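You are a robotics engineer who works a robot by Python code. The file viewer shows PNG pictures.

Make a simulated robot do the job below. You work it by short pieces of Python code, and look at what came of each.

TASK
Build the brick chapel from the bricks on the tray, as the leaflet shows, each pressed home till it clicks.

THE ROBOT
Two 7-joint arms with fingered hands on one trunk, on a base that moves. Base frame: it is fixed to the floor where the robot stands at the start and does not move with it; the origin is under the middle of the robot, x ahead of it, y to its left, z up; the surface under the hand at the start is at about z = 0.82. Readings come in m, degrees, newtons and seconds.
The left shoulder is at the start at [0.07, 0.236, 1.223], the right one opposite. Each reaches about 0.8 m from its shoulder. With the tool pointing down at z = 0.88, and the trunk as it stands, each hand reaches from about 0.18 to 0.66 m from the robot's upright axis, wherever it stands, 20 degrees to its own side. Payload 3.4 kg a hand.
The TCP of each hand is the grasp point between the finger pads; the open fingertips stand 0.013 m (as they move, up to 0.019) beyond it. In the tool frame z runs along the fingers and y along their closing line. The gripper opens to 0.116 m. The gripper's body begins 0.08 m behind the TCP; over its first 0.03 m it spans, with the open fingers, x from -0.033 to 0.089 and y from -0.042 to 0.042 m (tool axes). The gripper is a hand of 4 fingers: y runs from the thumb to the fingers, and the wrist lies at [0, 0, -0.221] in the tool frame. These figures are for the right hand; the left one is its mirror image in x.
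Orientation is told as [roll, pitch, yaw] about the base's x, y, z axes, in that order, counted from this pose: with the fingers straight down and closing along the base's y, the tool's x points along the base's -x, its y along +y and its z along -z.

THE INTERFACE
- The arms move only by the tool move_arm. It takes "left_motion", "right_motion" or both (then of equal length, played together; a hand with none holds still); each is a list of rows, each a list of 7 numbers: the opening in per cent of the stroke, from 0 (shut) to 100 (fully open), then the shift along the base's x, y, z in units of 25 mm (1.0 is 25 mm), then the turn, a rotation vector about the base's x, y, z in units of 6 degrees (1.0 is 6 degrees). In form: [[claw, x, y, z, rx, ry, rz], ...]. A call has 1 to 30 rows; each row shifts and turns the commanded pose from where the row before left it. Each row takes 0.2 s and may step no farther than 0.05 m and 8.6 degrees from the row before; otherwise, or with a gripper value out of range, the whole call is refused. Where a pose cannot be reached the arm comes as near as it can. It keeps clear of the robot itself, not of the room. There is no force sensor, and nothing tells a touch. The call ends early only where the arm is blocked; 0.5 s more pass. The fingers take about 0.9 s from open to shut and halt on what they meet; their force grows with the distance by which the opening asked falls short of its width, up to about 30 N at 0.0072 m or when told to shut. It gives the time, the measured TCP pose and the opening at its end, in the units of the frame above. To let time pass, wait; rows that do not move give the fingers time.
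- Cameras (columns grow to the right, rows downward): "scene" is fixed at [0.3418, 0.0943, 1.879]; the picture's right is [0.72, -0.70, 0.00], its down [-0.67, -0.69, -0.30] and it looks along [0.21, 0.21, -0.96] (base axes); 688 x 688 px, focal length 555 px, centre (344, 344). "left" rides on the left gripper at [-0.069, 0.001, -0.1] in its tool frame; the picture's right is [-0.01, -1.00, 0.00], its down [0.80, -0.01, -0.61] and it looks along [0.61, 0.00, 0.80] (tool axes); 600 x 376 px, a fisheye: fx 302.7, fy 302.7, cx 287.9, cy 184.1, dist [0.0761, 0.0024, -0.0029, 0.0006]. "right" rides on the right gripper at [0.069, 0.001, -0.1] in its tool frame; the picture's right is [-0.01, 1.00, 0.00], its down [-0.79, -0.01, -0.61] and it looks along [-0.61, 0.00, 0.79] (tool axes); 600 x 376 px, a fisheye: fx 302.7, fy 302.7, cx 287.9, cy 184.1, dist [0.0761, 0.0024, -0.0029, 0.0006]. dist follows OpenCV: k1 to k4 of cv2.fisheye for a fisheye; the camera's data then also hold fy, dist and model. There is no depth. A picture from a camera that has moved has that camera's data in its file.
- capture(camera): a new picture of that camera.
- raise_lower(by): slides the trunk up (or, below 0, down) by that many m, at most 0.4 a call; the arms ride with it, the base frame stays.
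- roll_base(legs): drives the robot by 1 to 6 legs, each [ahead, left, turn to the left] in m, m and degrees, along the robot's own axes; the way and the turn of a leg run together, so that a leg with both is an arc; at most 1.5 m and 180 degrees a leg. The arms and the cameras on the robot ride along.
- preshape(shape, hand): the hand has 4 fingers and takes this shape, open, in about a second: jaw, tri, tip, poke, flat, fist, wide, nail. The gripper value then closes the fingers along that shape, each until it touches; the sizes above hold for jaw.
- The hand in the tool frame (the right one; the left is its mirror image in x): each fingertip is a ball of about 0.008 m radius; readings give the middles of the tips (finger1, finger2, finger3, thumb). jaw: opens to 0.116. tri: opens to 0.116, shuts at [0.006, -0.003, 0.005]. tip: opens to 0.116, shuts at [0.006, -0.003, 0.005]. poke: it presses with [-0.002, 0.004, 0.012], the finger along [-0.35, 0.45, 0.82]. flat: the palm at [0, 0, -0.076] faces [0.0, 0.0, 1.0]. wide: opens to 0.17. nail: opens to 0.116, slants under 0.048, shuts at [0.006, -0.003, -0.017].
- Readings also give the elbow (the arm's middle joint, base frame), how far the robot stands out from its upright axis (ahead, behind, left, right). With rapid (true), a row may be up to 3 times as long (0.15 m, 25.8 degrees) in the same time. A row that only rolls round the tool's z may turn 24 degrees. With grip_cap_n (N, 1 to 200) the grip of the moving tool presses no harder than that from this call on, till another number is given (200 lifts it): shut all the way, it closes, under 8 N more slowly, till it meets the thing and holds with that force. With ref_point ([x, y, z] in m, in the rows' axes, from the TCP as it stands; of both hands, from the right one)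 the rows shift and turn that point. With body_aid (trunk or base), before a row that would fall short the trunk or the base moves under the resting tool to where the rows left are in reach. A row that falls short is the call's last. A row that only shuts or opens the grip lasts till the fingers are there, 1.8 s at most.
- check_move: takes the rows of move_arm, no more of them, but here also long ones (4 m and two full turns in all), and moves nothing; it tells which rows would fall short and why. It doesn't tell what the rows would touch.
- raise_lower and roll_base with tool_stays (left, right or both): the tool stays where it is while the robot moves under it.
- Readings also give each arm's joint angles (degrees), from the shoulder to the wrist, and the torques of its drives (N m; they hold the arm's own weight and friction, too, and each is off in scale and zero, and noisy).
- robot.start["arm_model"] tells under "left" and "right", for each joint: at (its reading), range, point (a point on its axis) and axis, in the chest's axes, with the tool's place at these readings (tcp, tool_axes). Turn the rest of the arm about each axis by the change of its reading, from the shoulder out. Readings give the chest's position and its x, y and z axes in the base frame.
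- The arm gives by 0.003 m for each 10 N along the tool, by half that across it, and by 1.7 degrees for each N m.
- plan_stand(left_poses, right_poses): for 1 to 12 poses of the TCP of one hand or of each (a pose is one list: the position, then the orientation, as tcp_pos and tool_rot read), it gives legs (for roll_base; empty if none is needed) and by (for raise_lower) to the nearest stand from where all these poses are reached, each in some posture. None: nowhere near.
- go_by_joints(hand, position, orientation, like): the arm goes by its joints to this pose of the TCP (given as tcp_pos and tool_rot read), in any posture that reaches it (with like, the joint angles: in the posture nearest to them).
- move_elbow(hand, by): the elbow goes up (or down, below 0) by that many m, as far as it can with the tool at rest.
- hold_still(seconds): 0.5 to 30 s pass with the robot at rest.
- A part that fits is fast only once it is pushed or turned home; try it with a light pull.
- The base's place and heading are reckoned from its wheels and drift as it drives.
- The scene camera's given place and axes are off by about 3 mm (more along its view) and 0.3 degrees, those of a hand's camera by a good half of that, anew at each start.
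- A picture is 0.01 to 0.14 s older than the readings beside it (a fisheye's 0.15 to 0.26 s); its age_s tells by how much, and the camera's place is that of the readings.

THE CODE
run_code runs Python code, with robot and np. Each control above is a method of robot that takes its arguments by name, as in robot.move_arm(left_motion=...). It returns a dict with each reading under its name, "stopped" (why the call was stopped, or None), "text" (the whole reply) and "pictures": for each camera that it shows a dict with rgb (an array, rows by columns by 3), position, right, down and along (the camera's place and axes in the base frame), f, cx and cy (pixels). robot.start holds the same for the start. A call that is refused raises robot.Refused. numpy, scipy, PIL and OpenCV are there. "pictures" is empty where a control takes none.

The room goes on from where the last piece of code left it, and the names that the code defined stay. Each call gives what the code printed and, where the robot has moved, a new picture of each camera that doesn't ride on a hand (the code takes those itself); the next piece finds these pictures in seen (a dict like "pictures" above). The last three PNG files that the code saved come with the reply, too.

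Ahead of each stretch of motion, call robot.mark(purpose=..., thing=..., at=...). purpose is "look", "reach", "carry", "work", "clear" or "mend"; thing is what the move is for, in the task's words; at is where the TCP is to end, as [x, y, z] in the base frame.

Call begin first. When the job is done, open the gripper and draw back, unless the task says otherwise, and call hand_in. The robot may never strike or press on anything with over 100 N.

Request:
begin()

```text
The code runs in /workdir/runs/start0.
time: 0.0
left_tcp_pos: [0.3593, 0.4423, 1.1401]
left_tool_rot: [-0.2, 0.1, 0.1]
left_opening: 0.1159
left_shape: jaw
left_fingertips: [[-0.0191, 0.0651, 0.0049], [0.0185, 0.0653, 0.0047], [0.0188, -0.0661, 0.0044], [-0.0185, -0.0662, 0.0052]]
left_joint angles: [58.7, 92.3, -33.8, 110.0, -79.8, 112.8, -69.7]
left_joint torques: [5.43, 5.28, 5.86, -0.26, -0.1, -0.04, 0.08]
left_elbow: [0.083, 0.5098, 1.242]
right_tcp_pos: [0.3459, 0.0436, 1.0959]
right_tool_rot: [-0.1, 0.1, 0.0]
right_opening: 0.1158
right_shape: jaw
right_fingertips: [[0.0181, 0.0668, 0.0051], [-0.0192, 0.0662, 0.0048], [-0.0197, -0.0661, 0.0047], [0.0191, -0.0658, 0.0052]]
right_joint angles: [80.7, 5.2, -65.3, 104.1, 86.1, -115.2, 5.9]
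right_joint torques: [9.77, -0.59, 8.7, -0.13, 0.02, 0.06, 0.05]
right_elbow: [0.3429, -0.2344, 1.1915]
trunk travel left (down, up): [-0.73, 0.21]
robot x, y, heading: [-0.0027, 0.0016, -0.1]
stands out: [0.455, 0.263, 0.572, 0.3]
chest position: [0.0018, 0.003, 1.2227]
chest axes: [[1.0, 0.0, -0.0022], [0.0, 1.0, -0.0018], [0.0022, 0.0018, 1.0]]
at 0 s; pictures: scene
```

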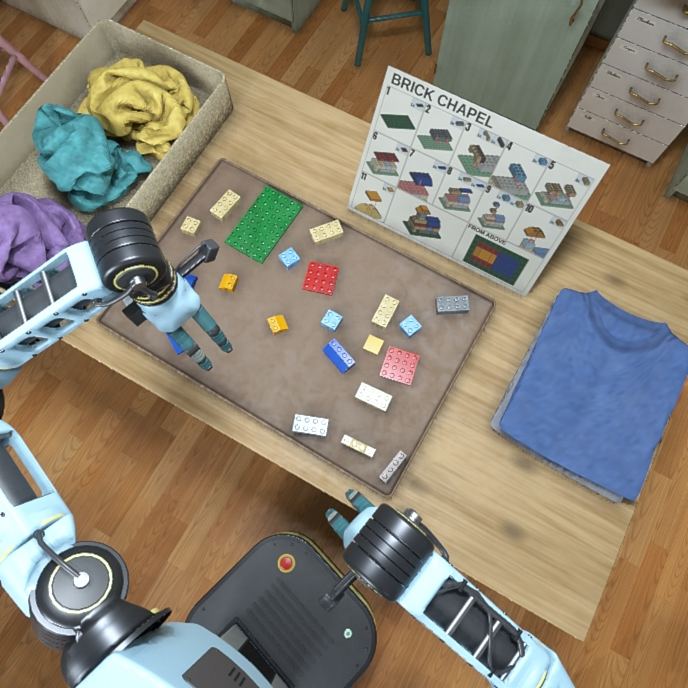

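```python
from PIL import Image
import cv2
print(robot.start.keys())
P=robot.start['pictures']
print(P.keys())
for k,v in P['scene'].items():
    if k!='rgb': print(k,v)
sc=P['scene']
Image.fromarray(sc['rgb']).save('scene0.png')
L=robot.capture(camera='left')['pictures']['left']
R=robot.capture(camera='right')['pictures']['right']
for k,v in L.items():
    if k!='rgb': print(k,v)
for k,v in R.items():
    if k!='rgb': print(k,v)
Image.fromarray(np.vstack([L['rgb'],R['rgb']])).resize((1200,1504),Image.LANCZOS).save('hands.png')
Image.fromarray(sc['rgb'][50:310,335:625]).resize((1450,1300),Image.LANCZOS).save('leaf.png')
Image.fromarray(sc['rgb'][140:510,90:510]).resize((1470,1295),Image.LANCZOS).save('tray.png')
print(robot.start['arm_model'])
```

```text
dict_keys(['stopped', 'text', 'time', 'left_tcp_pos', 'left_tool_rot', 'left_opening', 'left_shape', 'left_fingertips', 'left_joint angles', 'left_joint torques', 'left_elbow', 'right_tcp_pos', 'right_tool_rot', 'right_opening', 'right_shape', 'right_fingertips', 'right_joint angles', 'right_joint torques', 'right_elbow', 'trunk travel left (down, up)', 'robot x, y, heading', 'stands out', 'chest position', 'chest axes', 'pictures', 'arm_model'])
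dict_keys(['scene', 'right', 'left'])
position [0.3418 0.0943 1.879 ]
right [ 0.7172 -0.6969  0.    ]
down [-0.6657 -0.6851 -0.2958]
along [ 0.2062  0.2122 -0.9552]
f 555.4
cx 344.0
cy 344.0
age_s 0.085
position [0.4283 0.4422 1.2402]
right [ 8.1e-03 -1.0e+00  7.0e-04]
down [-0.7937 -0.006   0.6084]
along [-0.6083 -0.0054 -0.7937]
f 302.7
cx 287.9
cy 184.1
fy 302.7
dist [ 0.0761  0.0024 -0.0029  0.0006]
model fisheye
age_s 0.169
position [0.2775 0.0454 1.1957]
right [ 0.0093  1.     -0.0013]
down [ 0.7961 -0.0066  0.605 ]
along [ 0.605  -0.0067 -0.7961]
f 302.7
cx 287.9
cy 184.1
fy 302.7
dist [ 0.0761  0.0024 -0.0029  0.0006]
model fisheye
age_s 0.17
{'left': {'at': [58.66, 92.34, -33.79, 110.0, -79.83, 112.8, -69.7], 'range': [[-66.0, 170.0], [-23.0, 147.0], [-147.0, 147.0], [2.0, 144.0], [-164.0, 164.0], [-115.0, 115.0], [-172.0, 172.0]], 'point': [[0.0674, 0.167, 0.0005], [0.0674, 0.2339, 0.0007], [0.0645, 0.3159, 0.0025], [0.0838, 0.5078, 0.019], [0.1756, 0.5038, 0.0616], [0.3537, 0.4375, 0.142], [0.3539, 0.4377, 0.087]], 'axis': [[0.0, -1.0, -0.0018], [0.5182, -0.0015, 0.8552], [0.0349, -0.9991, -0.0229], [0.422, 0.0355, -0.9059], [-0.8633, 0.321, -0.3895], [0.3472, 0.9378, 0.0035], [-0.0032, -0.0026, 1.0]], 'slides': [False, False, False, False, False, False, False], 'tcp': [0.3544, 0.4381, -0.0794], 'tool_axes': [[-1.0, 0.0002, -0.0032], [0.0002, 1.0, 0.0026], [0.0032, 0.0026, -1.0]]}, 'right': {'at': [80.66, 5.24, -65.26, 104.06, 86.13, -115.23, 5.89], 'range': [[-66.0, 170.0], [-23.0, 147.0], [-147.0, 147.0], [2.0, 144.0], [-164.0, 164.0], [-115.0, 115.0], [-172.0, 172.0]], 'point': [[0.0674, -0.1714, -0.0001], [0.0674, -0.2383, -0.0002], [0.148, -0.2457, -0.0133], [0.3405, -0.2372, -0.0324], [0.3597, -0.1462, 0.0076], [0.3402, 0.0393, 0.096], [0.3404, 0.0394, 0.041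]], 'axis': [[0.0, -1.0, -0.0018], [-0.1602, 0.0017, -0.9871], [0.983, -0.0911, -0.1597], [0.1078, -0.4184, 0.9018], [-0.0943, 0.8987, 0.4282], [0.9947, 0.1026, 0.0036], [0.0034, 0.0025, -1.0]], 'slides': [False, False, False, False, False, False, False], 'tcp': [0.341, 0.0398, -0.1255], 'tool_axes': [[-1.0, 0.0001, -0.0034], [0.0001, 1.0, 0.0025], [0.0034, 0.0025, -1.0]]}}
at 0 s; pictures: hands.png, leaf.png, tray.png
```

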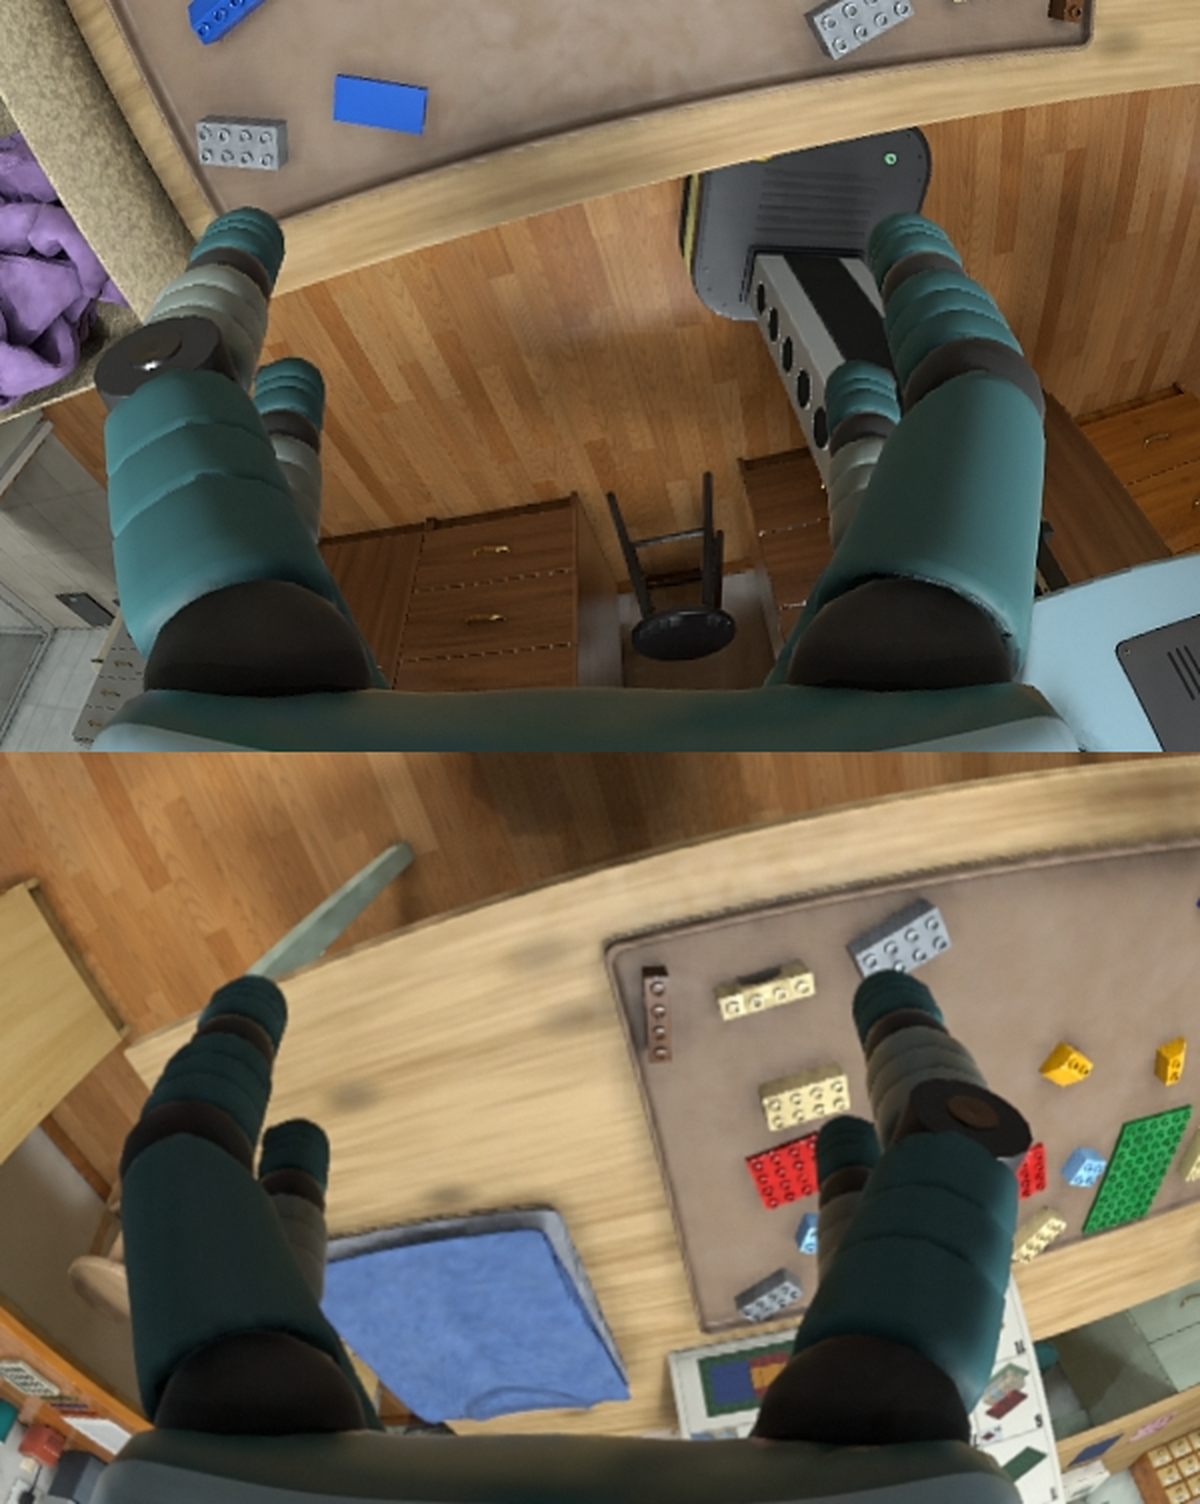

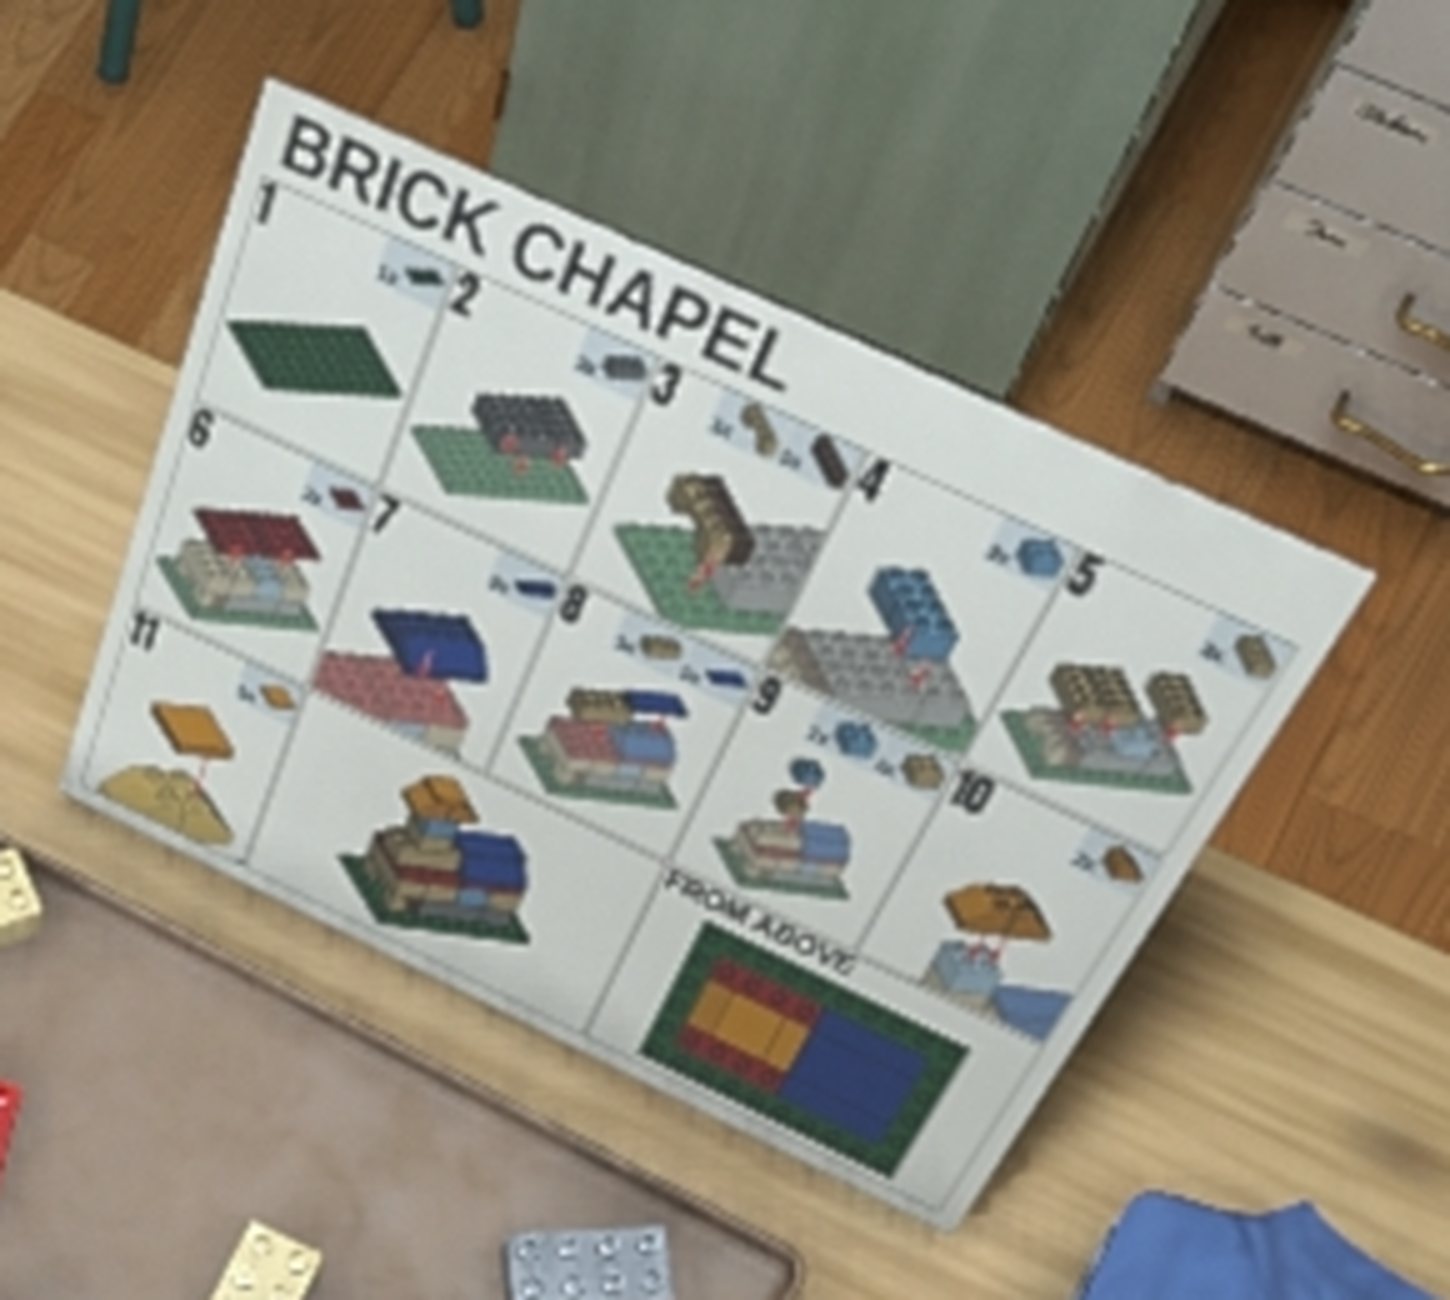

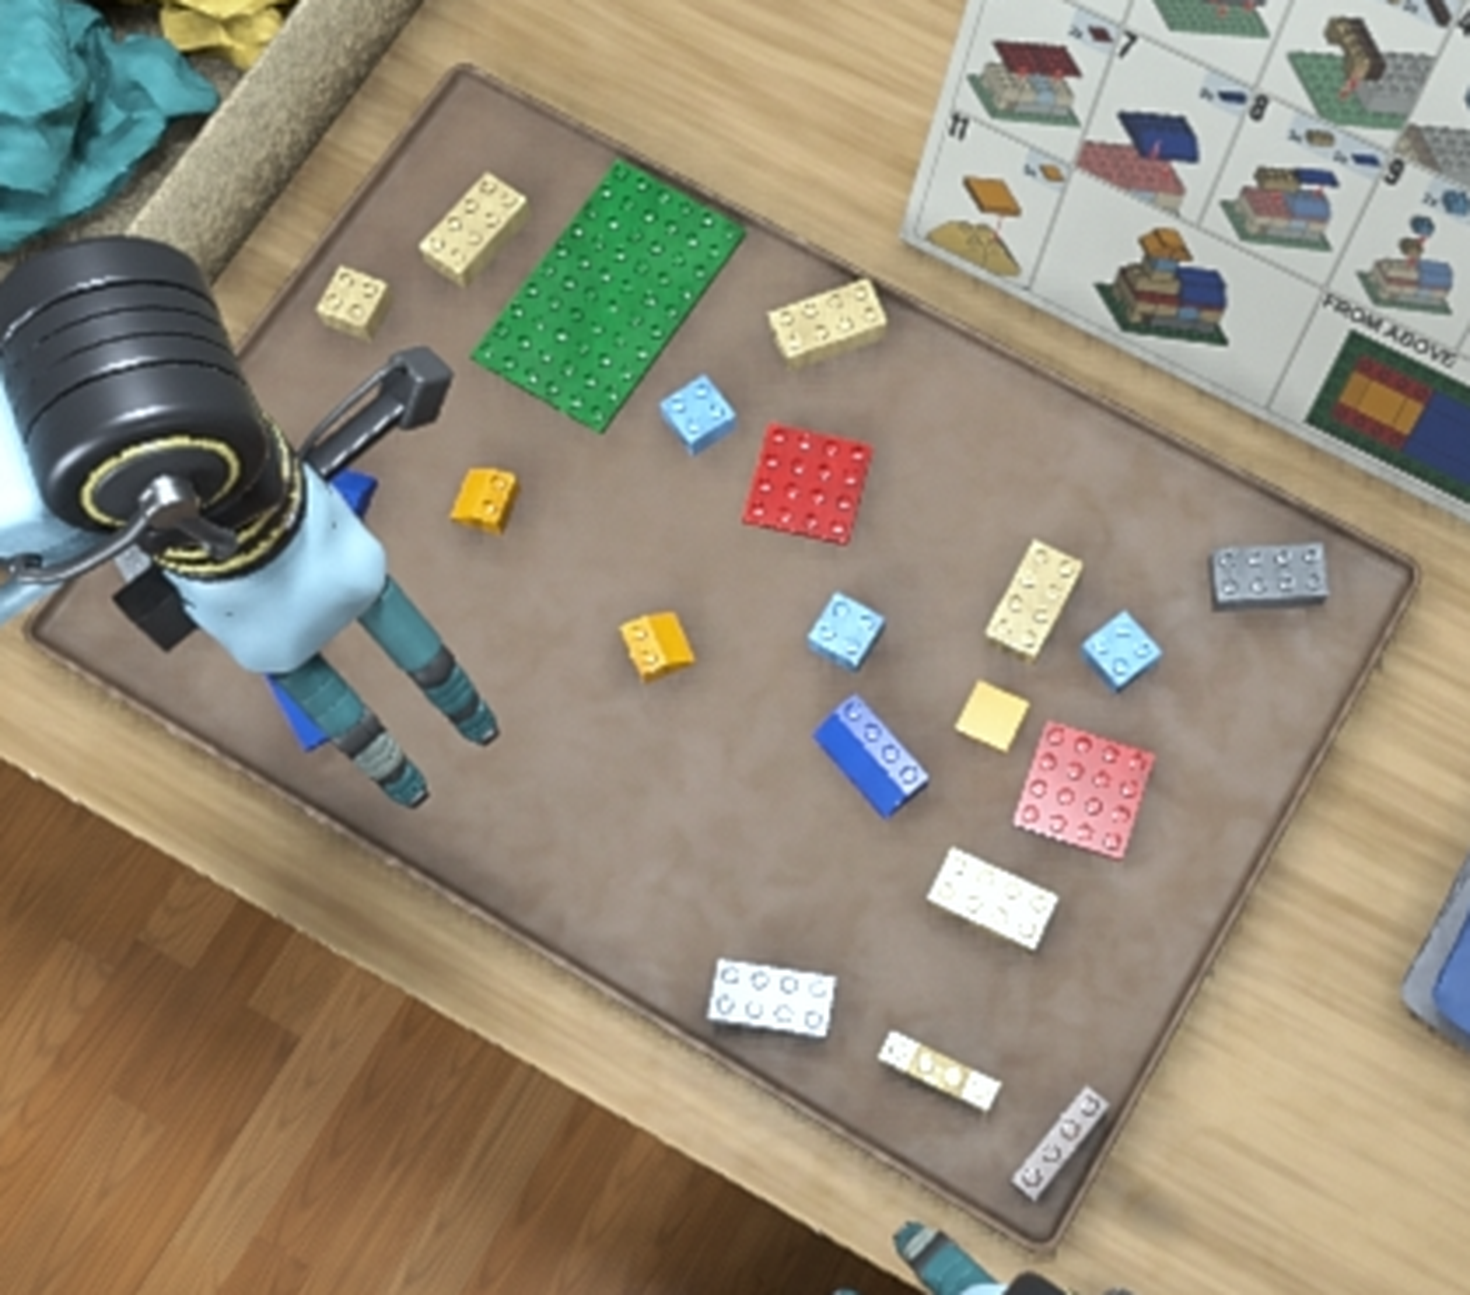

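```python
from scipy.spatial.transform import Rotation as Rot
from PIL import ImageDraw
def camR(c):
    M=np.array([c['right'],c['down'],c['along']],float)
    U,_,Vt=np.linalg.svd(M); return U@Vt
def proj(c,X):
    X=np.atleast_2d(np.asarray(X,float)); p=(X-np.array(c['position']))@camR(c).T
    if c.get('model')=='fisheye':
        r=np.hypot(p[:,0],p[:,1]); th=np.arctan2(r,p[:,2]); k=c['dist']
        td=th*(1+k[0]*th**2+k[1]*th**4+k[2]*th**6+k[3]*th**8)
        s=td/np.maximum(r,1e-12)
        return np.c_[c['cx']+c['f']*p[:,0]*s, c['cy']+c['fy']*p[:,1]*s]
    return np.c_[c['cx']+c['f']*p[:,0]/p[:,2], c['cy']+c['f']*p[:,1]/p[:,2]]
def ray(c,uv):
    uv=np.atleast_2d(np.asarray(uv,float))
    x=(uv[:,0]-c['cx'])/c['f']; y=(uv[:,1]-c['cy'])/c.get('fy',c['f'])
    if c.get('model')=='fisheye':
        td=np.hypot(x,y); th=td.copy(); k=c['dist']
        for _ in range(12):
            f=th*(1+k[0]*th**2+k[1]*th**4+k[2]*th**6+k[3]*th**8)-td
            df=1+3*k[0]*th**2+5*k[1]*th**4+7*k[2]*th**6+9*k[3]*th**8
            th=th-f/df
        s=np.sin(th)/np.maximum(td,1e-12)
        d=np.c_[x*s,y*s,np.cos(th)]
    else:
        d=np.c_[x,y,np.ones_like(x)]; d/=np.linalg.norm(d,axis=1,keepdims=True)
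    return d@camR(c)
def hit(c,uv,z):
    d=ray(c,uv); o=np.array(c['position']); t=(z-o[2])/d[:,2]
    return o+d*t[:,None]
def ortho(c,x0,x1,y0,y1,z,res=0.0005,grid=None):
    # image: up = +x, left = +y
    xs=np.arange(x1,x0,-res); ys=np.arange(y1,y0,-res)
    X,Y=np.meshgrid(xs,ys,indexing='ij')
    uv=proj(c,np.c_[X.ravel(),Y.ravel(),np.full(X.size,z)]).astype(np.float32)
    im=cv2.remap(c['rgb'],uv[:,0].reshape(X.shape),uv[:,1].reshape(X.shape),cv2.INTER_CUBIC)
    if grid:
        I=Image.fromarray(im); d=ImageDraw.Draw(I)
        for x in np.arange(np.ceil(x0/grid)*grid,x1,grid):
            r=(x1-x)/res; d.line([(0,r),(12,r)],fill=(255,255,0)); d.text((14,r-5),'%.3f'%x,fill=(255,255,0))
            for y in np.arange(np.ceil(y0/grid)*grid,y1,grid):
                cc=(y1-y)/res; d.line([(cc-3,r),(cc+3,r)],fill=(255,0,255)); d.line([(cc,r-3),(cc,r+3)],fill=(255,0,255))
        for y in np.arange(np.ceil(y0/grid)*grid,y1,grid):
            cc=(y1-y)/res; d.line([(cc,0),(cc,12)],fill=(255,255,0)); d.text((cc-12,14),'%.3f'%y,fill=(255,255,0))
        im=np.array(I)
    return im
print(hit(sc,[[222,159],[495,303],[390,497],[98,320]],0.825))
Image.fromarray(ortho(sc,0.25,0.85,0.0,0.8,0.835,0.0006,0.05)).save('o.png')
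# leaflet rectification
src=np.float32([[335+268/5,50+78/5],[335+1376/5,50+572/5],[335+955/5,50+1232/5],[335+60/5,50+790/5]])-0.4
dst=np.float32([[0,0],[1600,0],[1600,1200],[0,1200]])
H=cv2.getPerspectiveTransform(src,dst)
Image.fromarray(cv2.warpPerspective(sc['rgb'],H,(1600,1200),flags=cv2.INTER_LANCZOS4)).save('leaf.png')
print(hit(sc,src,0.82))
```

```text
[[0.67443761 0.82442563 0.825     ]
 [0.85028062 0.1770491  0.825     ]
 [0.42535754 0.05945986 0.825     ]
 [0.24928703 0.70989194 0.825     ]]
[[1.12602325 0.75145761 0.82      ]
 [1.28469744 0.21838472 0.82      ]
 [0.90930975 0.14387435 0.82      ]
 [0.78937522 0.54684983 0.82      ]]
at 0 s; pictures: o.png, leaf.png
```

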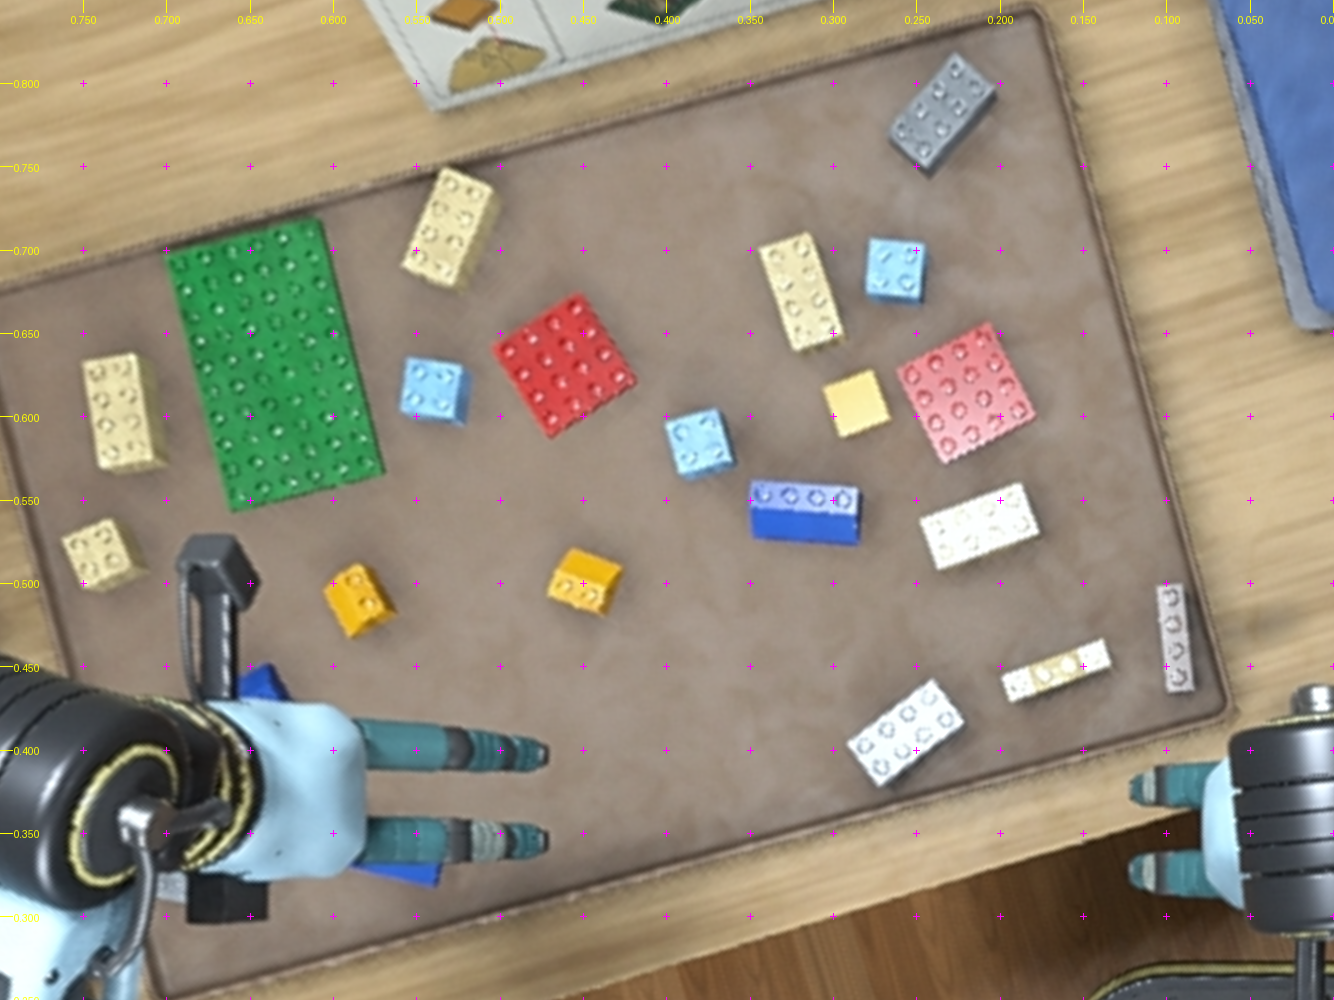

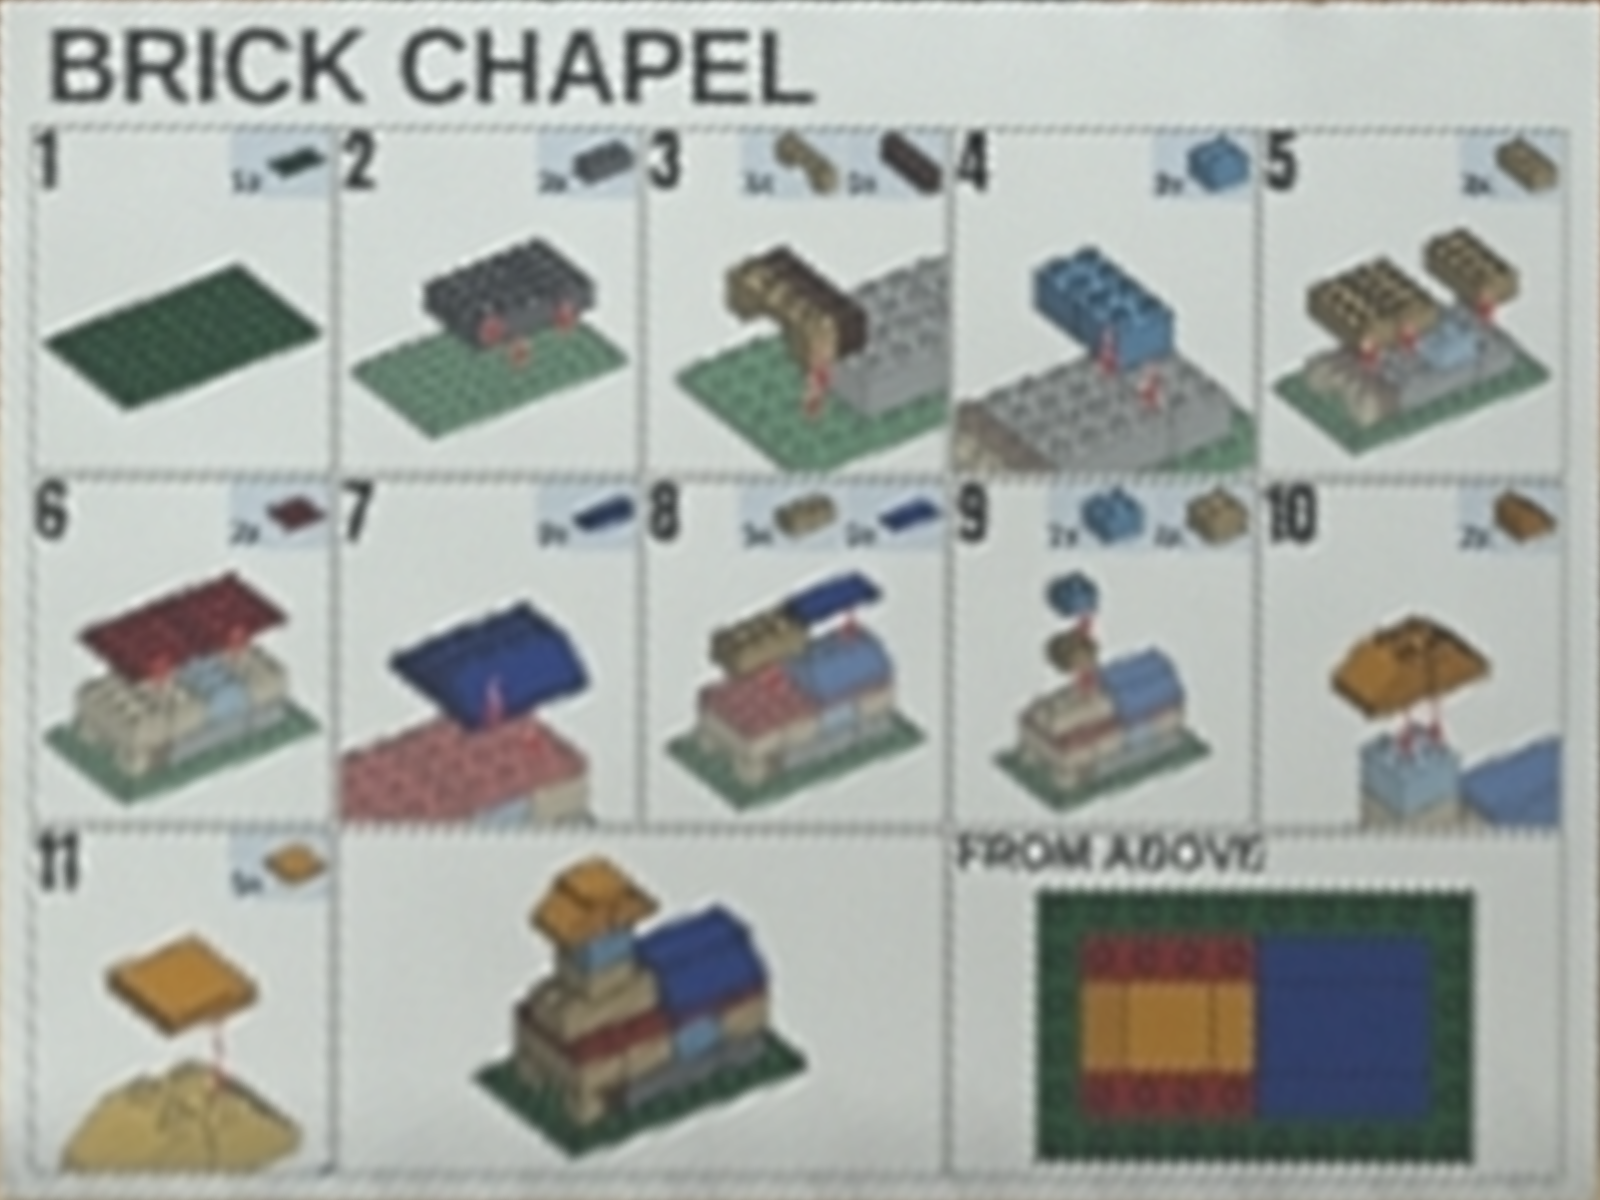

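```python
import time
def cap(cam,n=1):
    ims=[]
    for i in range(n):
        c=robot.capture(camera=cam)['pictures'][cam]; ims.append(c['rgb'].astype(np.float32))
    c=dict(c); c['rgbf']=np.mean(ims,0); c['rgb']=np.clip(c['rgbf']+0.5,0,255).astype(np.uint8); c['sd']=float(np.std(ims,0).mean())
    return c
t=time.time()
sc0=cap('scene',10); print(sc0['sd'],time.time()-t)
W=cv2.warpPerspective(sc0['rgb'],H,(1600,1200),flags=cv2.INTER_LANCZOS4)
a=W[120:480,330:960].astype(float); a=np.clip(255*(a/230)**0.6,0,255).astype(np.uint8)
Image.fromarray(a).resize((1260,720),Image.LANCZOS).save('leaf.png')
print([m for m in dir(robot) if not m.startswith('_')])
import os; print(os.cpu_count())
```

```text
0.70124751329422 8.665562391281128
['Refused', 'start']
2
at 0 s; pictures: leaf.png
```

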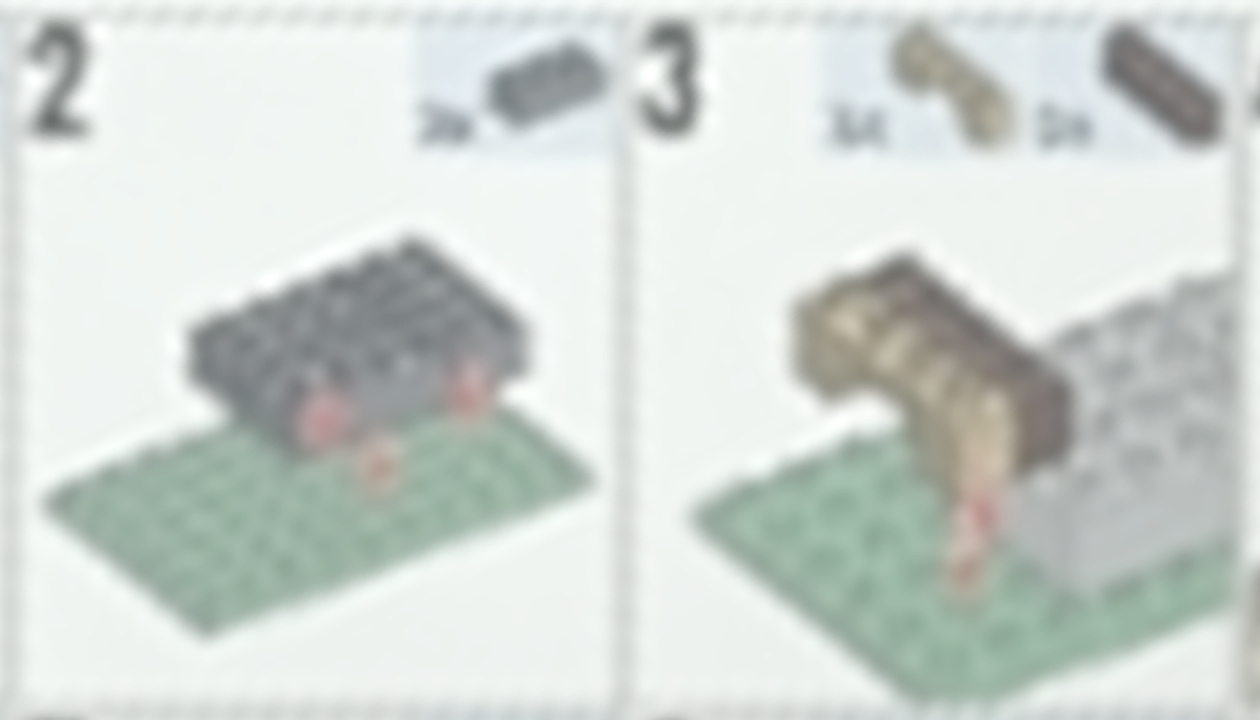

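```python
L0=cap('left',3); R0=cap('right',3)
def draw_pts(c,pts,scale=2,lines=None,crop=None,gamma=1.0):
    im=c['rgb']
    if gamma!=1: im=(255*(im/255.)**gamma).astype(np.uint8)
    x0,y0,x1,y1=crop if crop else (0,0,im.shape[1],im.shape[0])
    I=Image.fromarray(im[y0:y1,x0:x1]).resize((int((x1-x0)*scale),int((y1-y0)*scale)),Image.BICUBIC); d=ImageDraw.Draw(I)
    T=lambda uv:(uv-[x0,y0]+0.5)*scale
    if pts is not None and len(pts):
        for u,v in T(proj(c,pts)): d.ellipse([u-2,v-2,u+2,v+2],outline=(255,0,255))
    for ln in lines or []:
        d.line([tuple(p) for p in T(proj(c,ln))],fill=(255,255,0))
    return I
for z in (0.2,0.25,0.3):
    print(z,'scene base',hit(sc0,[[285,532],[377,630],[335,560],[187,620]],z).round(3)[:,:2].tolist())
    print(z,'left base',hit(L0,[[350,87],[462,66],[378,128],[432,131],[376,158]],z).round(3)[:,:2].tolist())
print('leg',hit(R0,[[203,48]],0.0))
print('edge',hit(sc0,[[585,640],[330,492],[100,352]],0.815).round(3))
a=draw_pts(L0,None,3,crop=(300,30,600,376)); b=draw_pts(R0,None,2,crop=(0,0,600,170),gamma=0.6)
I=Image.new('RGB',(1200,1038+340)); I.paste(a,(0,0)); I.paste(b,(0,1038)); I.save('a.png')
```

```text
0.2 scene base [[0.19, 0.181], [0.199, -0.182], [0.241, 0.027], [-0.157, 0.199]]
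0.2 left base [[0.071, 0.216], [0.185, -0.203], [-0.091, 0.086], [-0.093, -0.147], [-0.23, 0.07]]
0.25 scene base [[0.195, 0.178], [0.204, -0.173], [0.244, 0.029], [-0.142, 0.196]]
0.25 left base [[0.088, 0.227], [0.197, -0.172], [-0.066, 0.103], [-0.068, -0.119], [-0.198, 0.088]]
0.3 scene base [[0.199, 0.176], [0.208, -0.165], [0.247, 0.031], [-0.127, 0.193]]
0.3 left base [[0.105, 0.238], [0.209, -0.141], [-0.041, 0.12], [-0.043, -0.091], [-0.166, 0.106]]
leg [[ 0.5147971 -0.2904739  0.       ]]
edge [[ 0.497 -0.341  0.815]
 [ 0.353  0.143  0.815]
 [ 0.21   0.658  0.815]]
at 0 s; pictures: a.png
```

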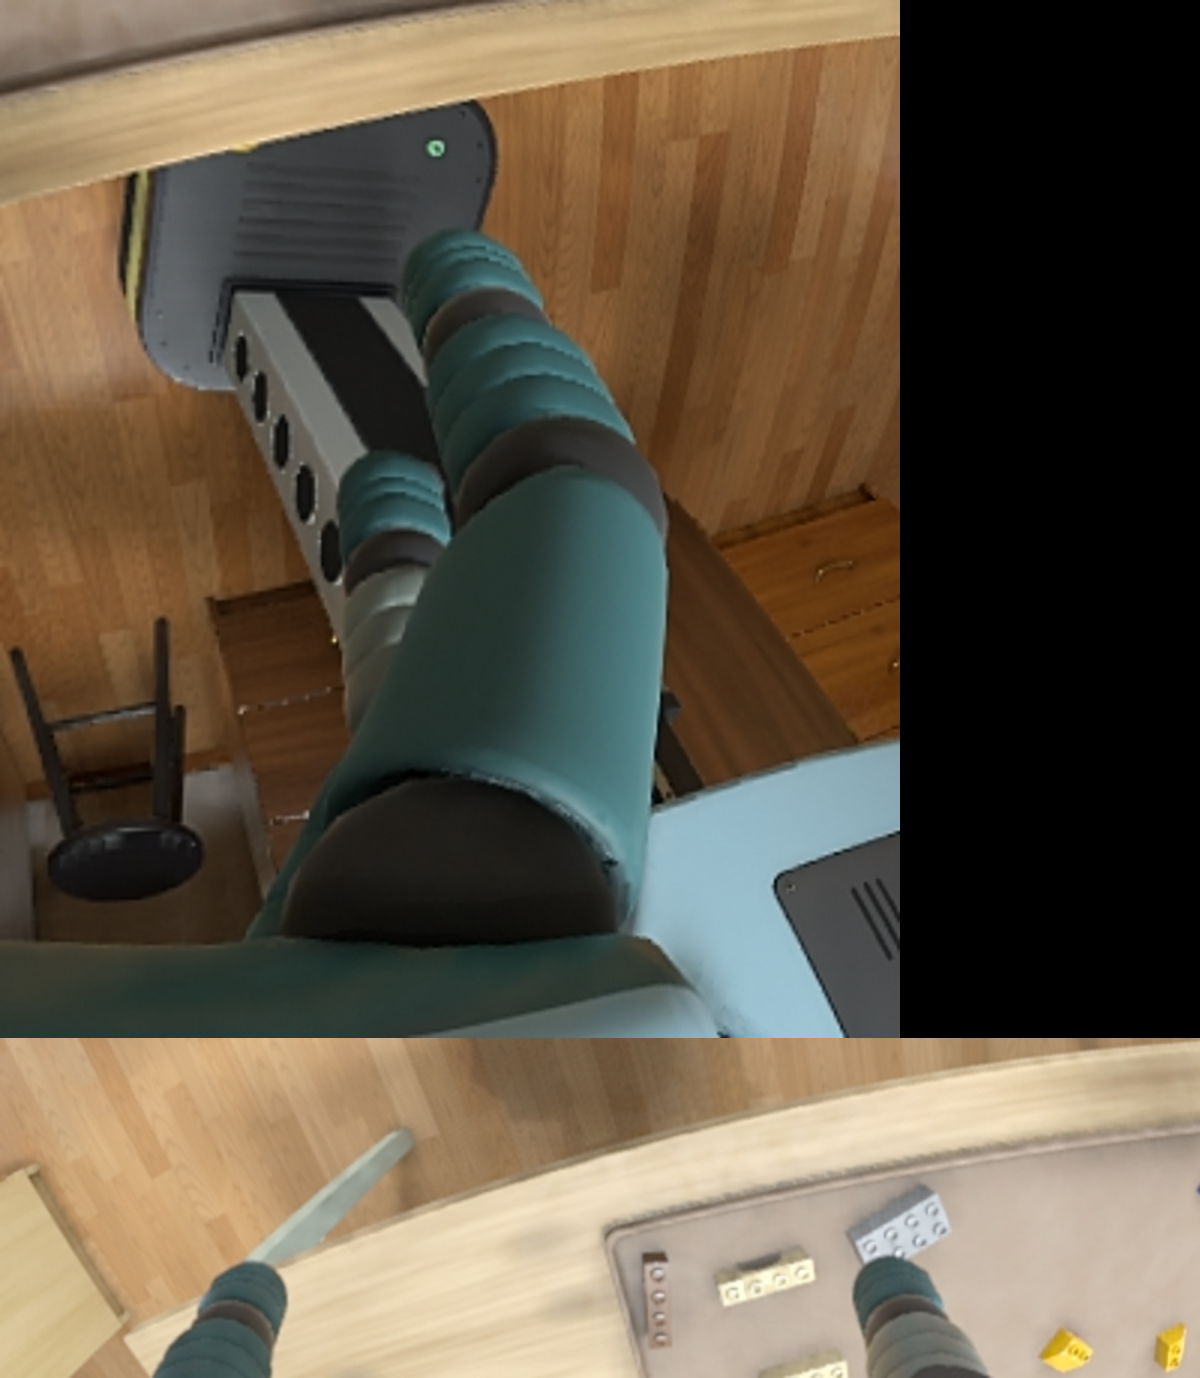

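```python
from scipy.optimize import least_squares
AM=robot.start['arm_model']
def fk(q,side='left',full=False):
    m=AM[side]; R=np.eye(3); t=np.zeros(3); pts=[]
    for i in range(7):
        p=np.array(m['point'][i]); ax=np.array(m['axis'][i]); ax=ax/np.linalg.norm(ax)
        pts.append(R@p+t)
        Ri=Rot.from_rotvec(ax*np.radians(q[i]-m['at'][i])).as_matrix()
        t=R@(p-Ri@p)+t; R=R@Ri
    out=(R@np.array(m['tcp'])+t, R@np.array(m['tool_axes']).T)
    return out+(np.array(pts),) if full else out
R_DOWN=np.diag([-1.,1.,-1.])
def toolR(rpy): return Rot.from_euler('xyz',rpy,degrees=True).as_matrix()@R_DOWN
m=AM['left']; p=np.array(m['point'])
print('upper',np.linalg.norm(p[3]-p[1]),'fore',np.linalg.norm(p[5]-p[3]))
q=list(m['at']); 
for e in (2,10,20,30,40,144):
    q[3]=e; pts=fk(q,full=True)[2]; print(e,np.linalg.norm(pts[5]-pts[1]))
q=list(m['at']); q[6]+=10; print(Rot.from_matrix(fk(q)[1]@R_DOWN.T).as_euler('xyz',degrees=True))
print(hit(L0,[[121,72],[190,52],[115,10]],0.835))
bricks={'greyF':(0.782,0.235),'greyN':(0.41,0.257),'greyL':(0.325,0.655),'brown':(0.467,0.095),'arch':(0.447,0.165),
'lb1':(0.617,0.54),'lb2':(0.583,0.38),'lb3':(0.687,0.262),'tanA':(0.712,0.53),'tanB':(0.603,0.725),'tanC':(0.675,0.32),'tanD':(0.535,0.213),
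'red1':(0.63,0.462),'red2':(0.613,0.22),'sl1':(0.542,0.317),'sl2':(0.42,0.66),'btile':(0.345,0.56),'tan22':(0.517,0.737),'os1':(0.49,0.585),'os2':(0.502,0.449),'otile':(0.607,0.286),'far':(0.69,0.65),'near':(0.575,0.62)}
for st in [(0.25,0.13,0),(0.27,0.15,0),(0.22,0.13,-10),(0.24,0.15,-10),(0.26,0.15,15),(0.23,0.12,0)]:
    h=np.radians(st[2]); S=np.array(st[:2])+np.array([[np.cos(h),-np.sin(h)],[np.sin(h),np.cos(h)]])@[0.069,0.236]
    d={k:round(float(np.hypot(*(np.array(v)-S))),2) for k,v in bricks.items()}
    print(st,'u',round(st[0]*0.965+st[1]*0.262,3),S.round(3),sorted(d.items(),key=lambda kv:kv[1])[:3],sorted(d.items(),key=lambda kv:kv[1])[-4:])
```

```text
upper 0.2750001090908875 fore 0.3048230634318867
2 0.5778908556257711
10 0.5797818164944222
20 0.5781841226347774
30 0.5721978951554468
40 0.5618690689556071
144 0.23451689665701334
[ 0.11489086 -0.20641986  9.98833393]
[[0.31960878 0.68176539 0.835     ]
 [0.33983302 0.57244491 0.835     ]
 [0.40751884 0.67155567 0.835     ]]
(0.25, 0.13, 0) u 0.275 [0.319 0.366] [('greyN', 0.14), ('btile', 0.2), ('os2', 0.2)] [('tanA', 0.43), ('tanB', 0.46), ('far', 0.47), ('greyF', 0.48)]
(0.27, 0.15, 0) u 0.3 [0.339 0.386] [('greyN', 0.15), ('btile', 0.17), ('os2', 0.17)] [('tanA', 0.4), ('tanB', 0.43), ('far', 0.44), ('greyF', 0.47)]
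(0.22, 0.13, -10) u 0.246 [0.329 0.35 ] [('greyN', 0.12), ('os2', 0.2), ('btile', 0.21)] [('tan22', 0.43), ('tanB', 0.46), ('greyF', 0.47), ('far', 0.47)]
(0.24, 0.15, -10) u 0.271 [0.349 0.37 ] [('greyN', 0.13), ('os2', 0.17), ('btile', 0.19)] [('tan22', 0.4), ('tanB', 0.44), ('far', 0.44), ('greyF', 0.45)]
(0.26, 0.15, 15) u 0.29 [0.266 0.396] [('btile', 0.18), ('greyN', 0.2), ('os2', 0.24)] [('tanA', 0.47), ('tanB', 0.47), ('far', 0.49), ('greyF', 0.54)]
(0.23, 0.12, 0) u 0.253 [0.299 0.356] [('greyN', 0.15), ('btile', 0.21), ('os2', 0.22)] [('tanA', 0.45), ('tanB', 0.48), ('far', 0.49), ('greyF', 0.5)]
at 0 s; pictures: none, as the robot has not moved
```

```python
def Rz(a): 
    a=np.radians(a); return np.array([[np.cos(a),-np.sin(a),0],[np.sin(a),np.cos(a),0],[0,0,1]])
p0=np.array(robot.start['left_tcp_pos'])
def virt(st,wps):
    rows=[]; p=p0.copy(); y=0
    for (x,yy,z,yaw) in wps:
        q=Rz(-st[2])@(np.array([x,yy,z])-[st[0],st[1],0]); ya=yaw-st[2]
        rows.append([100,*((q-p)/0.025),0,0,(ya-y)/6]); p=q; y=ya
    return rows
def tour(name,yaw,z=0.835,zh=0.93):
    x,y=bricks[name]; return [(x,y,zh,yaw),(x,y,z,yaw),(x,y,zh,yaw)]
for st in [(0.17,0.11,0),(0.15,0.12,-15),(0.2,0.12,0)]:
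  for nm,yaw in (('greyN',35),('greyF',50),('brown',-85),('far',14),('btile',0)):
    r=robot.check_move(left_motion=virt(st,tour(nm,yaw)))
    print(st,nm,r['text'][:500])
```

```text
(0.17, 0.11, 0) greyN left hand would fall short: row 1, 2, 3 (row 1: joint 4 at its end (1 is at the shoulder); short by 0.18 m and 16.0 degrees; the last pose is in reach with the trunk moved by 0.1 m; with body_aid the robot looks for a place from which the rows are in reach)
left fingertips at the last pose, as now bent (base frame): [[0.217, 0.211, 0.926], [0.185, 0.189, 0.926], [0.261, 0.081, 0.926], [0.292, 0.102, 0.926]]
(0.17, 0.11, 0) greyF every row is in reach
left fingertips at the last pose, as now bent (base frame): [[0.572, 0.181, 0.926], [0.548, 0.152, 0.926], [0.649, 0.067, 0.926], [0.674, 0.096, 0.926]]
(0.17, 0.11, 0) brown left hand would fall short: row 1, 2, 3 (row 1: the arm would meet the other arm; short by 0.154 m and 26.0 degrees; the last pose is in reach with the trunk moved by 0.1 m; with body_aid the robot looks for a place from which the rows are in reach)
left fingertips at the last pose, as now bent (base frame): [[0.363, -0.03, 0.926], [0.36, 0.008, 0.926], [0.228, -0.003, 0.926], [0.232, -0.041, 0.926]]
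(0.17, 0.11, 0) far every row is in reach
left fingertips at the last pose, as now bent (base frame): [[0.521, 0.607, 0.926], [0.484, 0.598, 0.926], [0.516, 0.47, 0.926], [0.553, 0.479, 0.926]]
(0.17, 0.11, 0) btile every row is in reach
left fingertips at the last pose, as now bent (base frame): [[0.193, 0.515, 0.926], [0.155, 0.515, 0.926], [0.155, 0.383, 0.926], [0.193, 0.383, 0.926]]
(0.15, 0.12, -15) greyN left hand would fall short: row 1, 2, 3 (row 1: joint 4 at its end (1 is at the shoulder); short by 0.175 m and 25.0 degrees; the last pose is in reach with the trunk moved by 0.15 m; with body_aid the robot looks for a place from which the rows are in reach)
left fingertips at the last pose, as now bent (base frame): [[0.176, 0.255, 0.926], [0.152, 0.226, 0.926], [0.253, 0.141, 0.926], [0.277, 0.17, 0.926]]
(0.15, 0.12, -15) greyF every row is in reach
left fingertips at the last pose, as now bent (base frame): [[0.528, 0.318, 0.926], [0.512, 0.284, 0.926], [0.631, 0.228, 0.926], [0.647, 0.263, 0.926]]
(0.15, 0.12, -15) brown left hand would fall short: row 1, 2, 3 (row 1: the arm would meet the other arm; short by 0.093 m and 15.0 degrees; the last pose is in reach with the trunk moved by 0.1 m; with body_aid the robot looks for a place from which the rows are in reach)
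left fingertips at the last pose, as now bent (base frame): [[0.38, 0.061, 0.926], [0.367, 0.097, 0.926], [0.243, 0.052, 0.926], [0.256, 0.016, 0.926]]
(0.15, 0.12, -15) far every row is in reach
left fingertips at the last pose, as now bent (base frame): [[0.368, 0.717, 0.926], [0.335, 0.699, 0.926], [0.399, 0.583, 0.926], [0.432, 0.602, 0.926]]
(0.15, 0.12, -15) btile left hand would fall short: row 1, 2, 3 (row 1: joint 2 at its end (1 is at the shoulder); short by 0.1 m and 4.0 degrees; another posture of the arm reaches the last pose; with body_aid the robot looks for a place from which the rows are in reach)
left fingertips at the last pose, as now bent (base frame): [[0.075, 0.543, 0.926], [0.038, 0.533, 0.926], [0.072, 0.405, 0.926], [0.109, 0.415, 0.926]]
(0.2, 0.12, 0) greyN left hand would fall short: row 1, 2, 3 (row 1: joint 4 at its end (1 is at the shoulder); short by 0.219 m and 20.0 degrees; the last pose is in reach with the trunk moved by 0.1 m; with body_aid the robot looks for a place from which the rows are in reach)
left fingertips at the last pose, as now bent (base frame): [[0.187, 0.201, 0.926], [0.155, 0.179, 0.926], [0.231, 0.071, 0.926], [0.262, 0.092, 0.926]]
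(0.2, 0.12, 0) greyF every row is in reach
left fingertips at the last pose, as now bent (base frame): [[0.542, 0.171, 0.926], [0.518, 0.142, 0.926], [0.619, 0.057, 0.926], [0.644, 0.086, 0.926]]
(0.2, 0.12, 0) brown left hand would fall short: row 1, 2, 3 (row 1: the arm would meet the other arm; short by 0.151 m and 24.0 degrees; the last pose is in reach with the trunk moved by 0.05 m; with body_aid the robot looks for a place from which the rows are in reach)
left fingertips at the last pose, as now bent (base frame): [[0.333, -0.04, 0.926], [0.33, -0.002, 0.926], [0.198, -0.013, 0.926], [0.202, -0.051, 0.926]]
(0.2, 0.12, 0) far every row is in reach
left fingertips at the last pose, as now bent (base frame): [[0.491, 0.597, 0.926], [0.454, 0.588, 0.926], [0.486, 0.46, 0.926], [0.523, 0.469, 0.926]]
(0.2, 0.12, 0) btile left hand would fall short: row 1, 3 (row 1: joint 4 at its end (1 is at the shoulder); short by 0.042 m and 0.0 degrees; the last pose is in reach with the trunk moved by 0.05 m; with body_aid the robot looks for a place from which the rows are in reach)
left fingertips at the last pose, as now bent (base frame): [[0.163, 0.505, 0.926], [0.125, 0.505, 0.926], [0.125, 0.373, 0.926], [0.163, 0.373, 0.926]]
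at 0 s; pictures: scene
```

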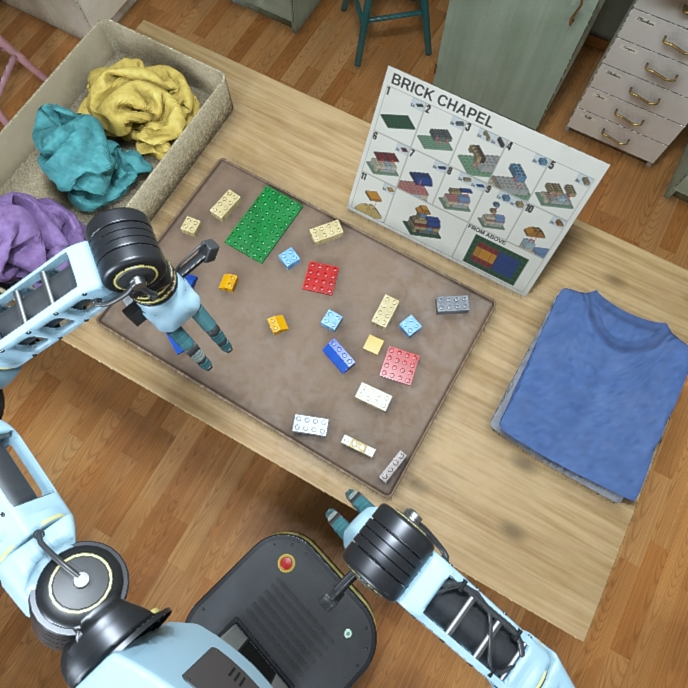

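```python
print('cabinet',hit(R0,[[18,68],[62,142]],0.0).round(2))
def virt(st,wps,up):
    rows=[]; p=p0.copy(); y=0
    for (x,yy,z,yaw) in wps:
        q=Rz(-st[2])@(np.array([x,yy,z-up])-[st[0],st[1],0]); ya=yaw-st[2]
        rows.append([100,*((q-p)/0.025),0,0,(ya-y)/6]); p=q; y=ya
    return rows
def vtest(st,up,nm,yaw,zh=0.89):
    wps=[(0.62,0.62,0.95,14)]+tour(nm,yaw,zh=zh)+[(0.62,0.62,0.92,14)]
    rows=virt(st,wps,up)
    rr=[[100,0.5,-12,0,0,0,0]]+[[100,0,0,0,0,0,0]]*(len(rows)-1)
    r=robot.check_move(left_motion=rows,right_motion=rr)
    t=r['text'].split('\n')[0]
    return 'ok' if t.startswith('every') else t[28:130]
for st,up in [((0.18,0.17,-5),0.05),((0.2,0.16,0),0.06),((0.19,0.14,0),0.05),((0.22,0.15,5),0.06)]:
  print(st,up)
  for nm,yaw in (('greyN',35),('greyF',50),('brown',95),('brown',-85),('arch',15),('far',14),('btile',0),('greyL',0),('os2',-20),('tanB',0)):
    print('   ',nm,vtest(st,up,nm,yaw))
```

```text
cabinet [[ 0.48 -1.24  0.  ]
 [ 0.9  -1.14  0.  ]]
(0.18, 0.17, -5) 0.05
    greyN ok
    greyF ok
    brown ok
    brown ok
    arch ok
    far ok
    btile ok
    greyL ok
    os2 ok
    tanB ok
(0.2, 0.16, 0) 0.06
    greyN ok
    greyF ok
    brown ok
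    brown ok
    arch ok
    far ok
    btile ok
    greyL ok
    os2 ok
    tanB ok
(0.19, 0.14, 0) 0.05
    greyN ok
    greyF ok
    brown ok
    brown ok
    arch ok
    far ok
    btile ok
    greyL ok
    os2 ok
    tanB ok
(0.22, 0.15, 5) 0.06
    greyN ok
    greyF ok
    brown ok
    brown ok
    arch ok
    far ok
    btile ok
    greyL ok
    os2 ok
    tanB ok
at 0 s; pictures: scene
```

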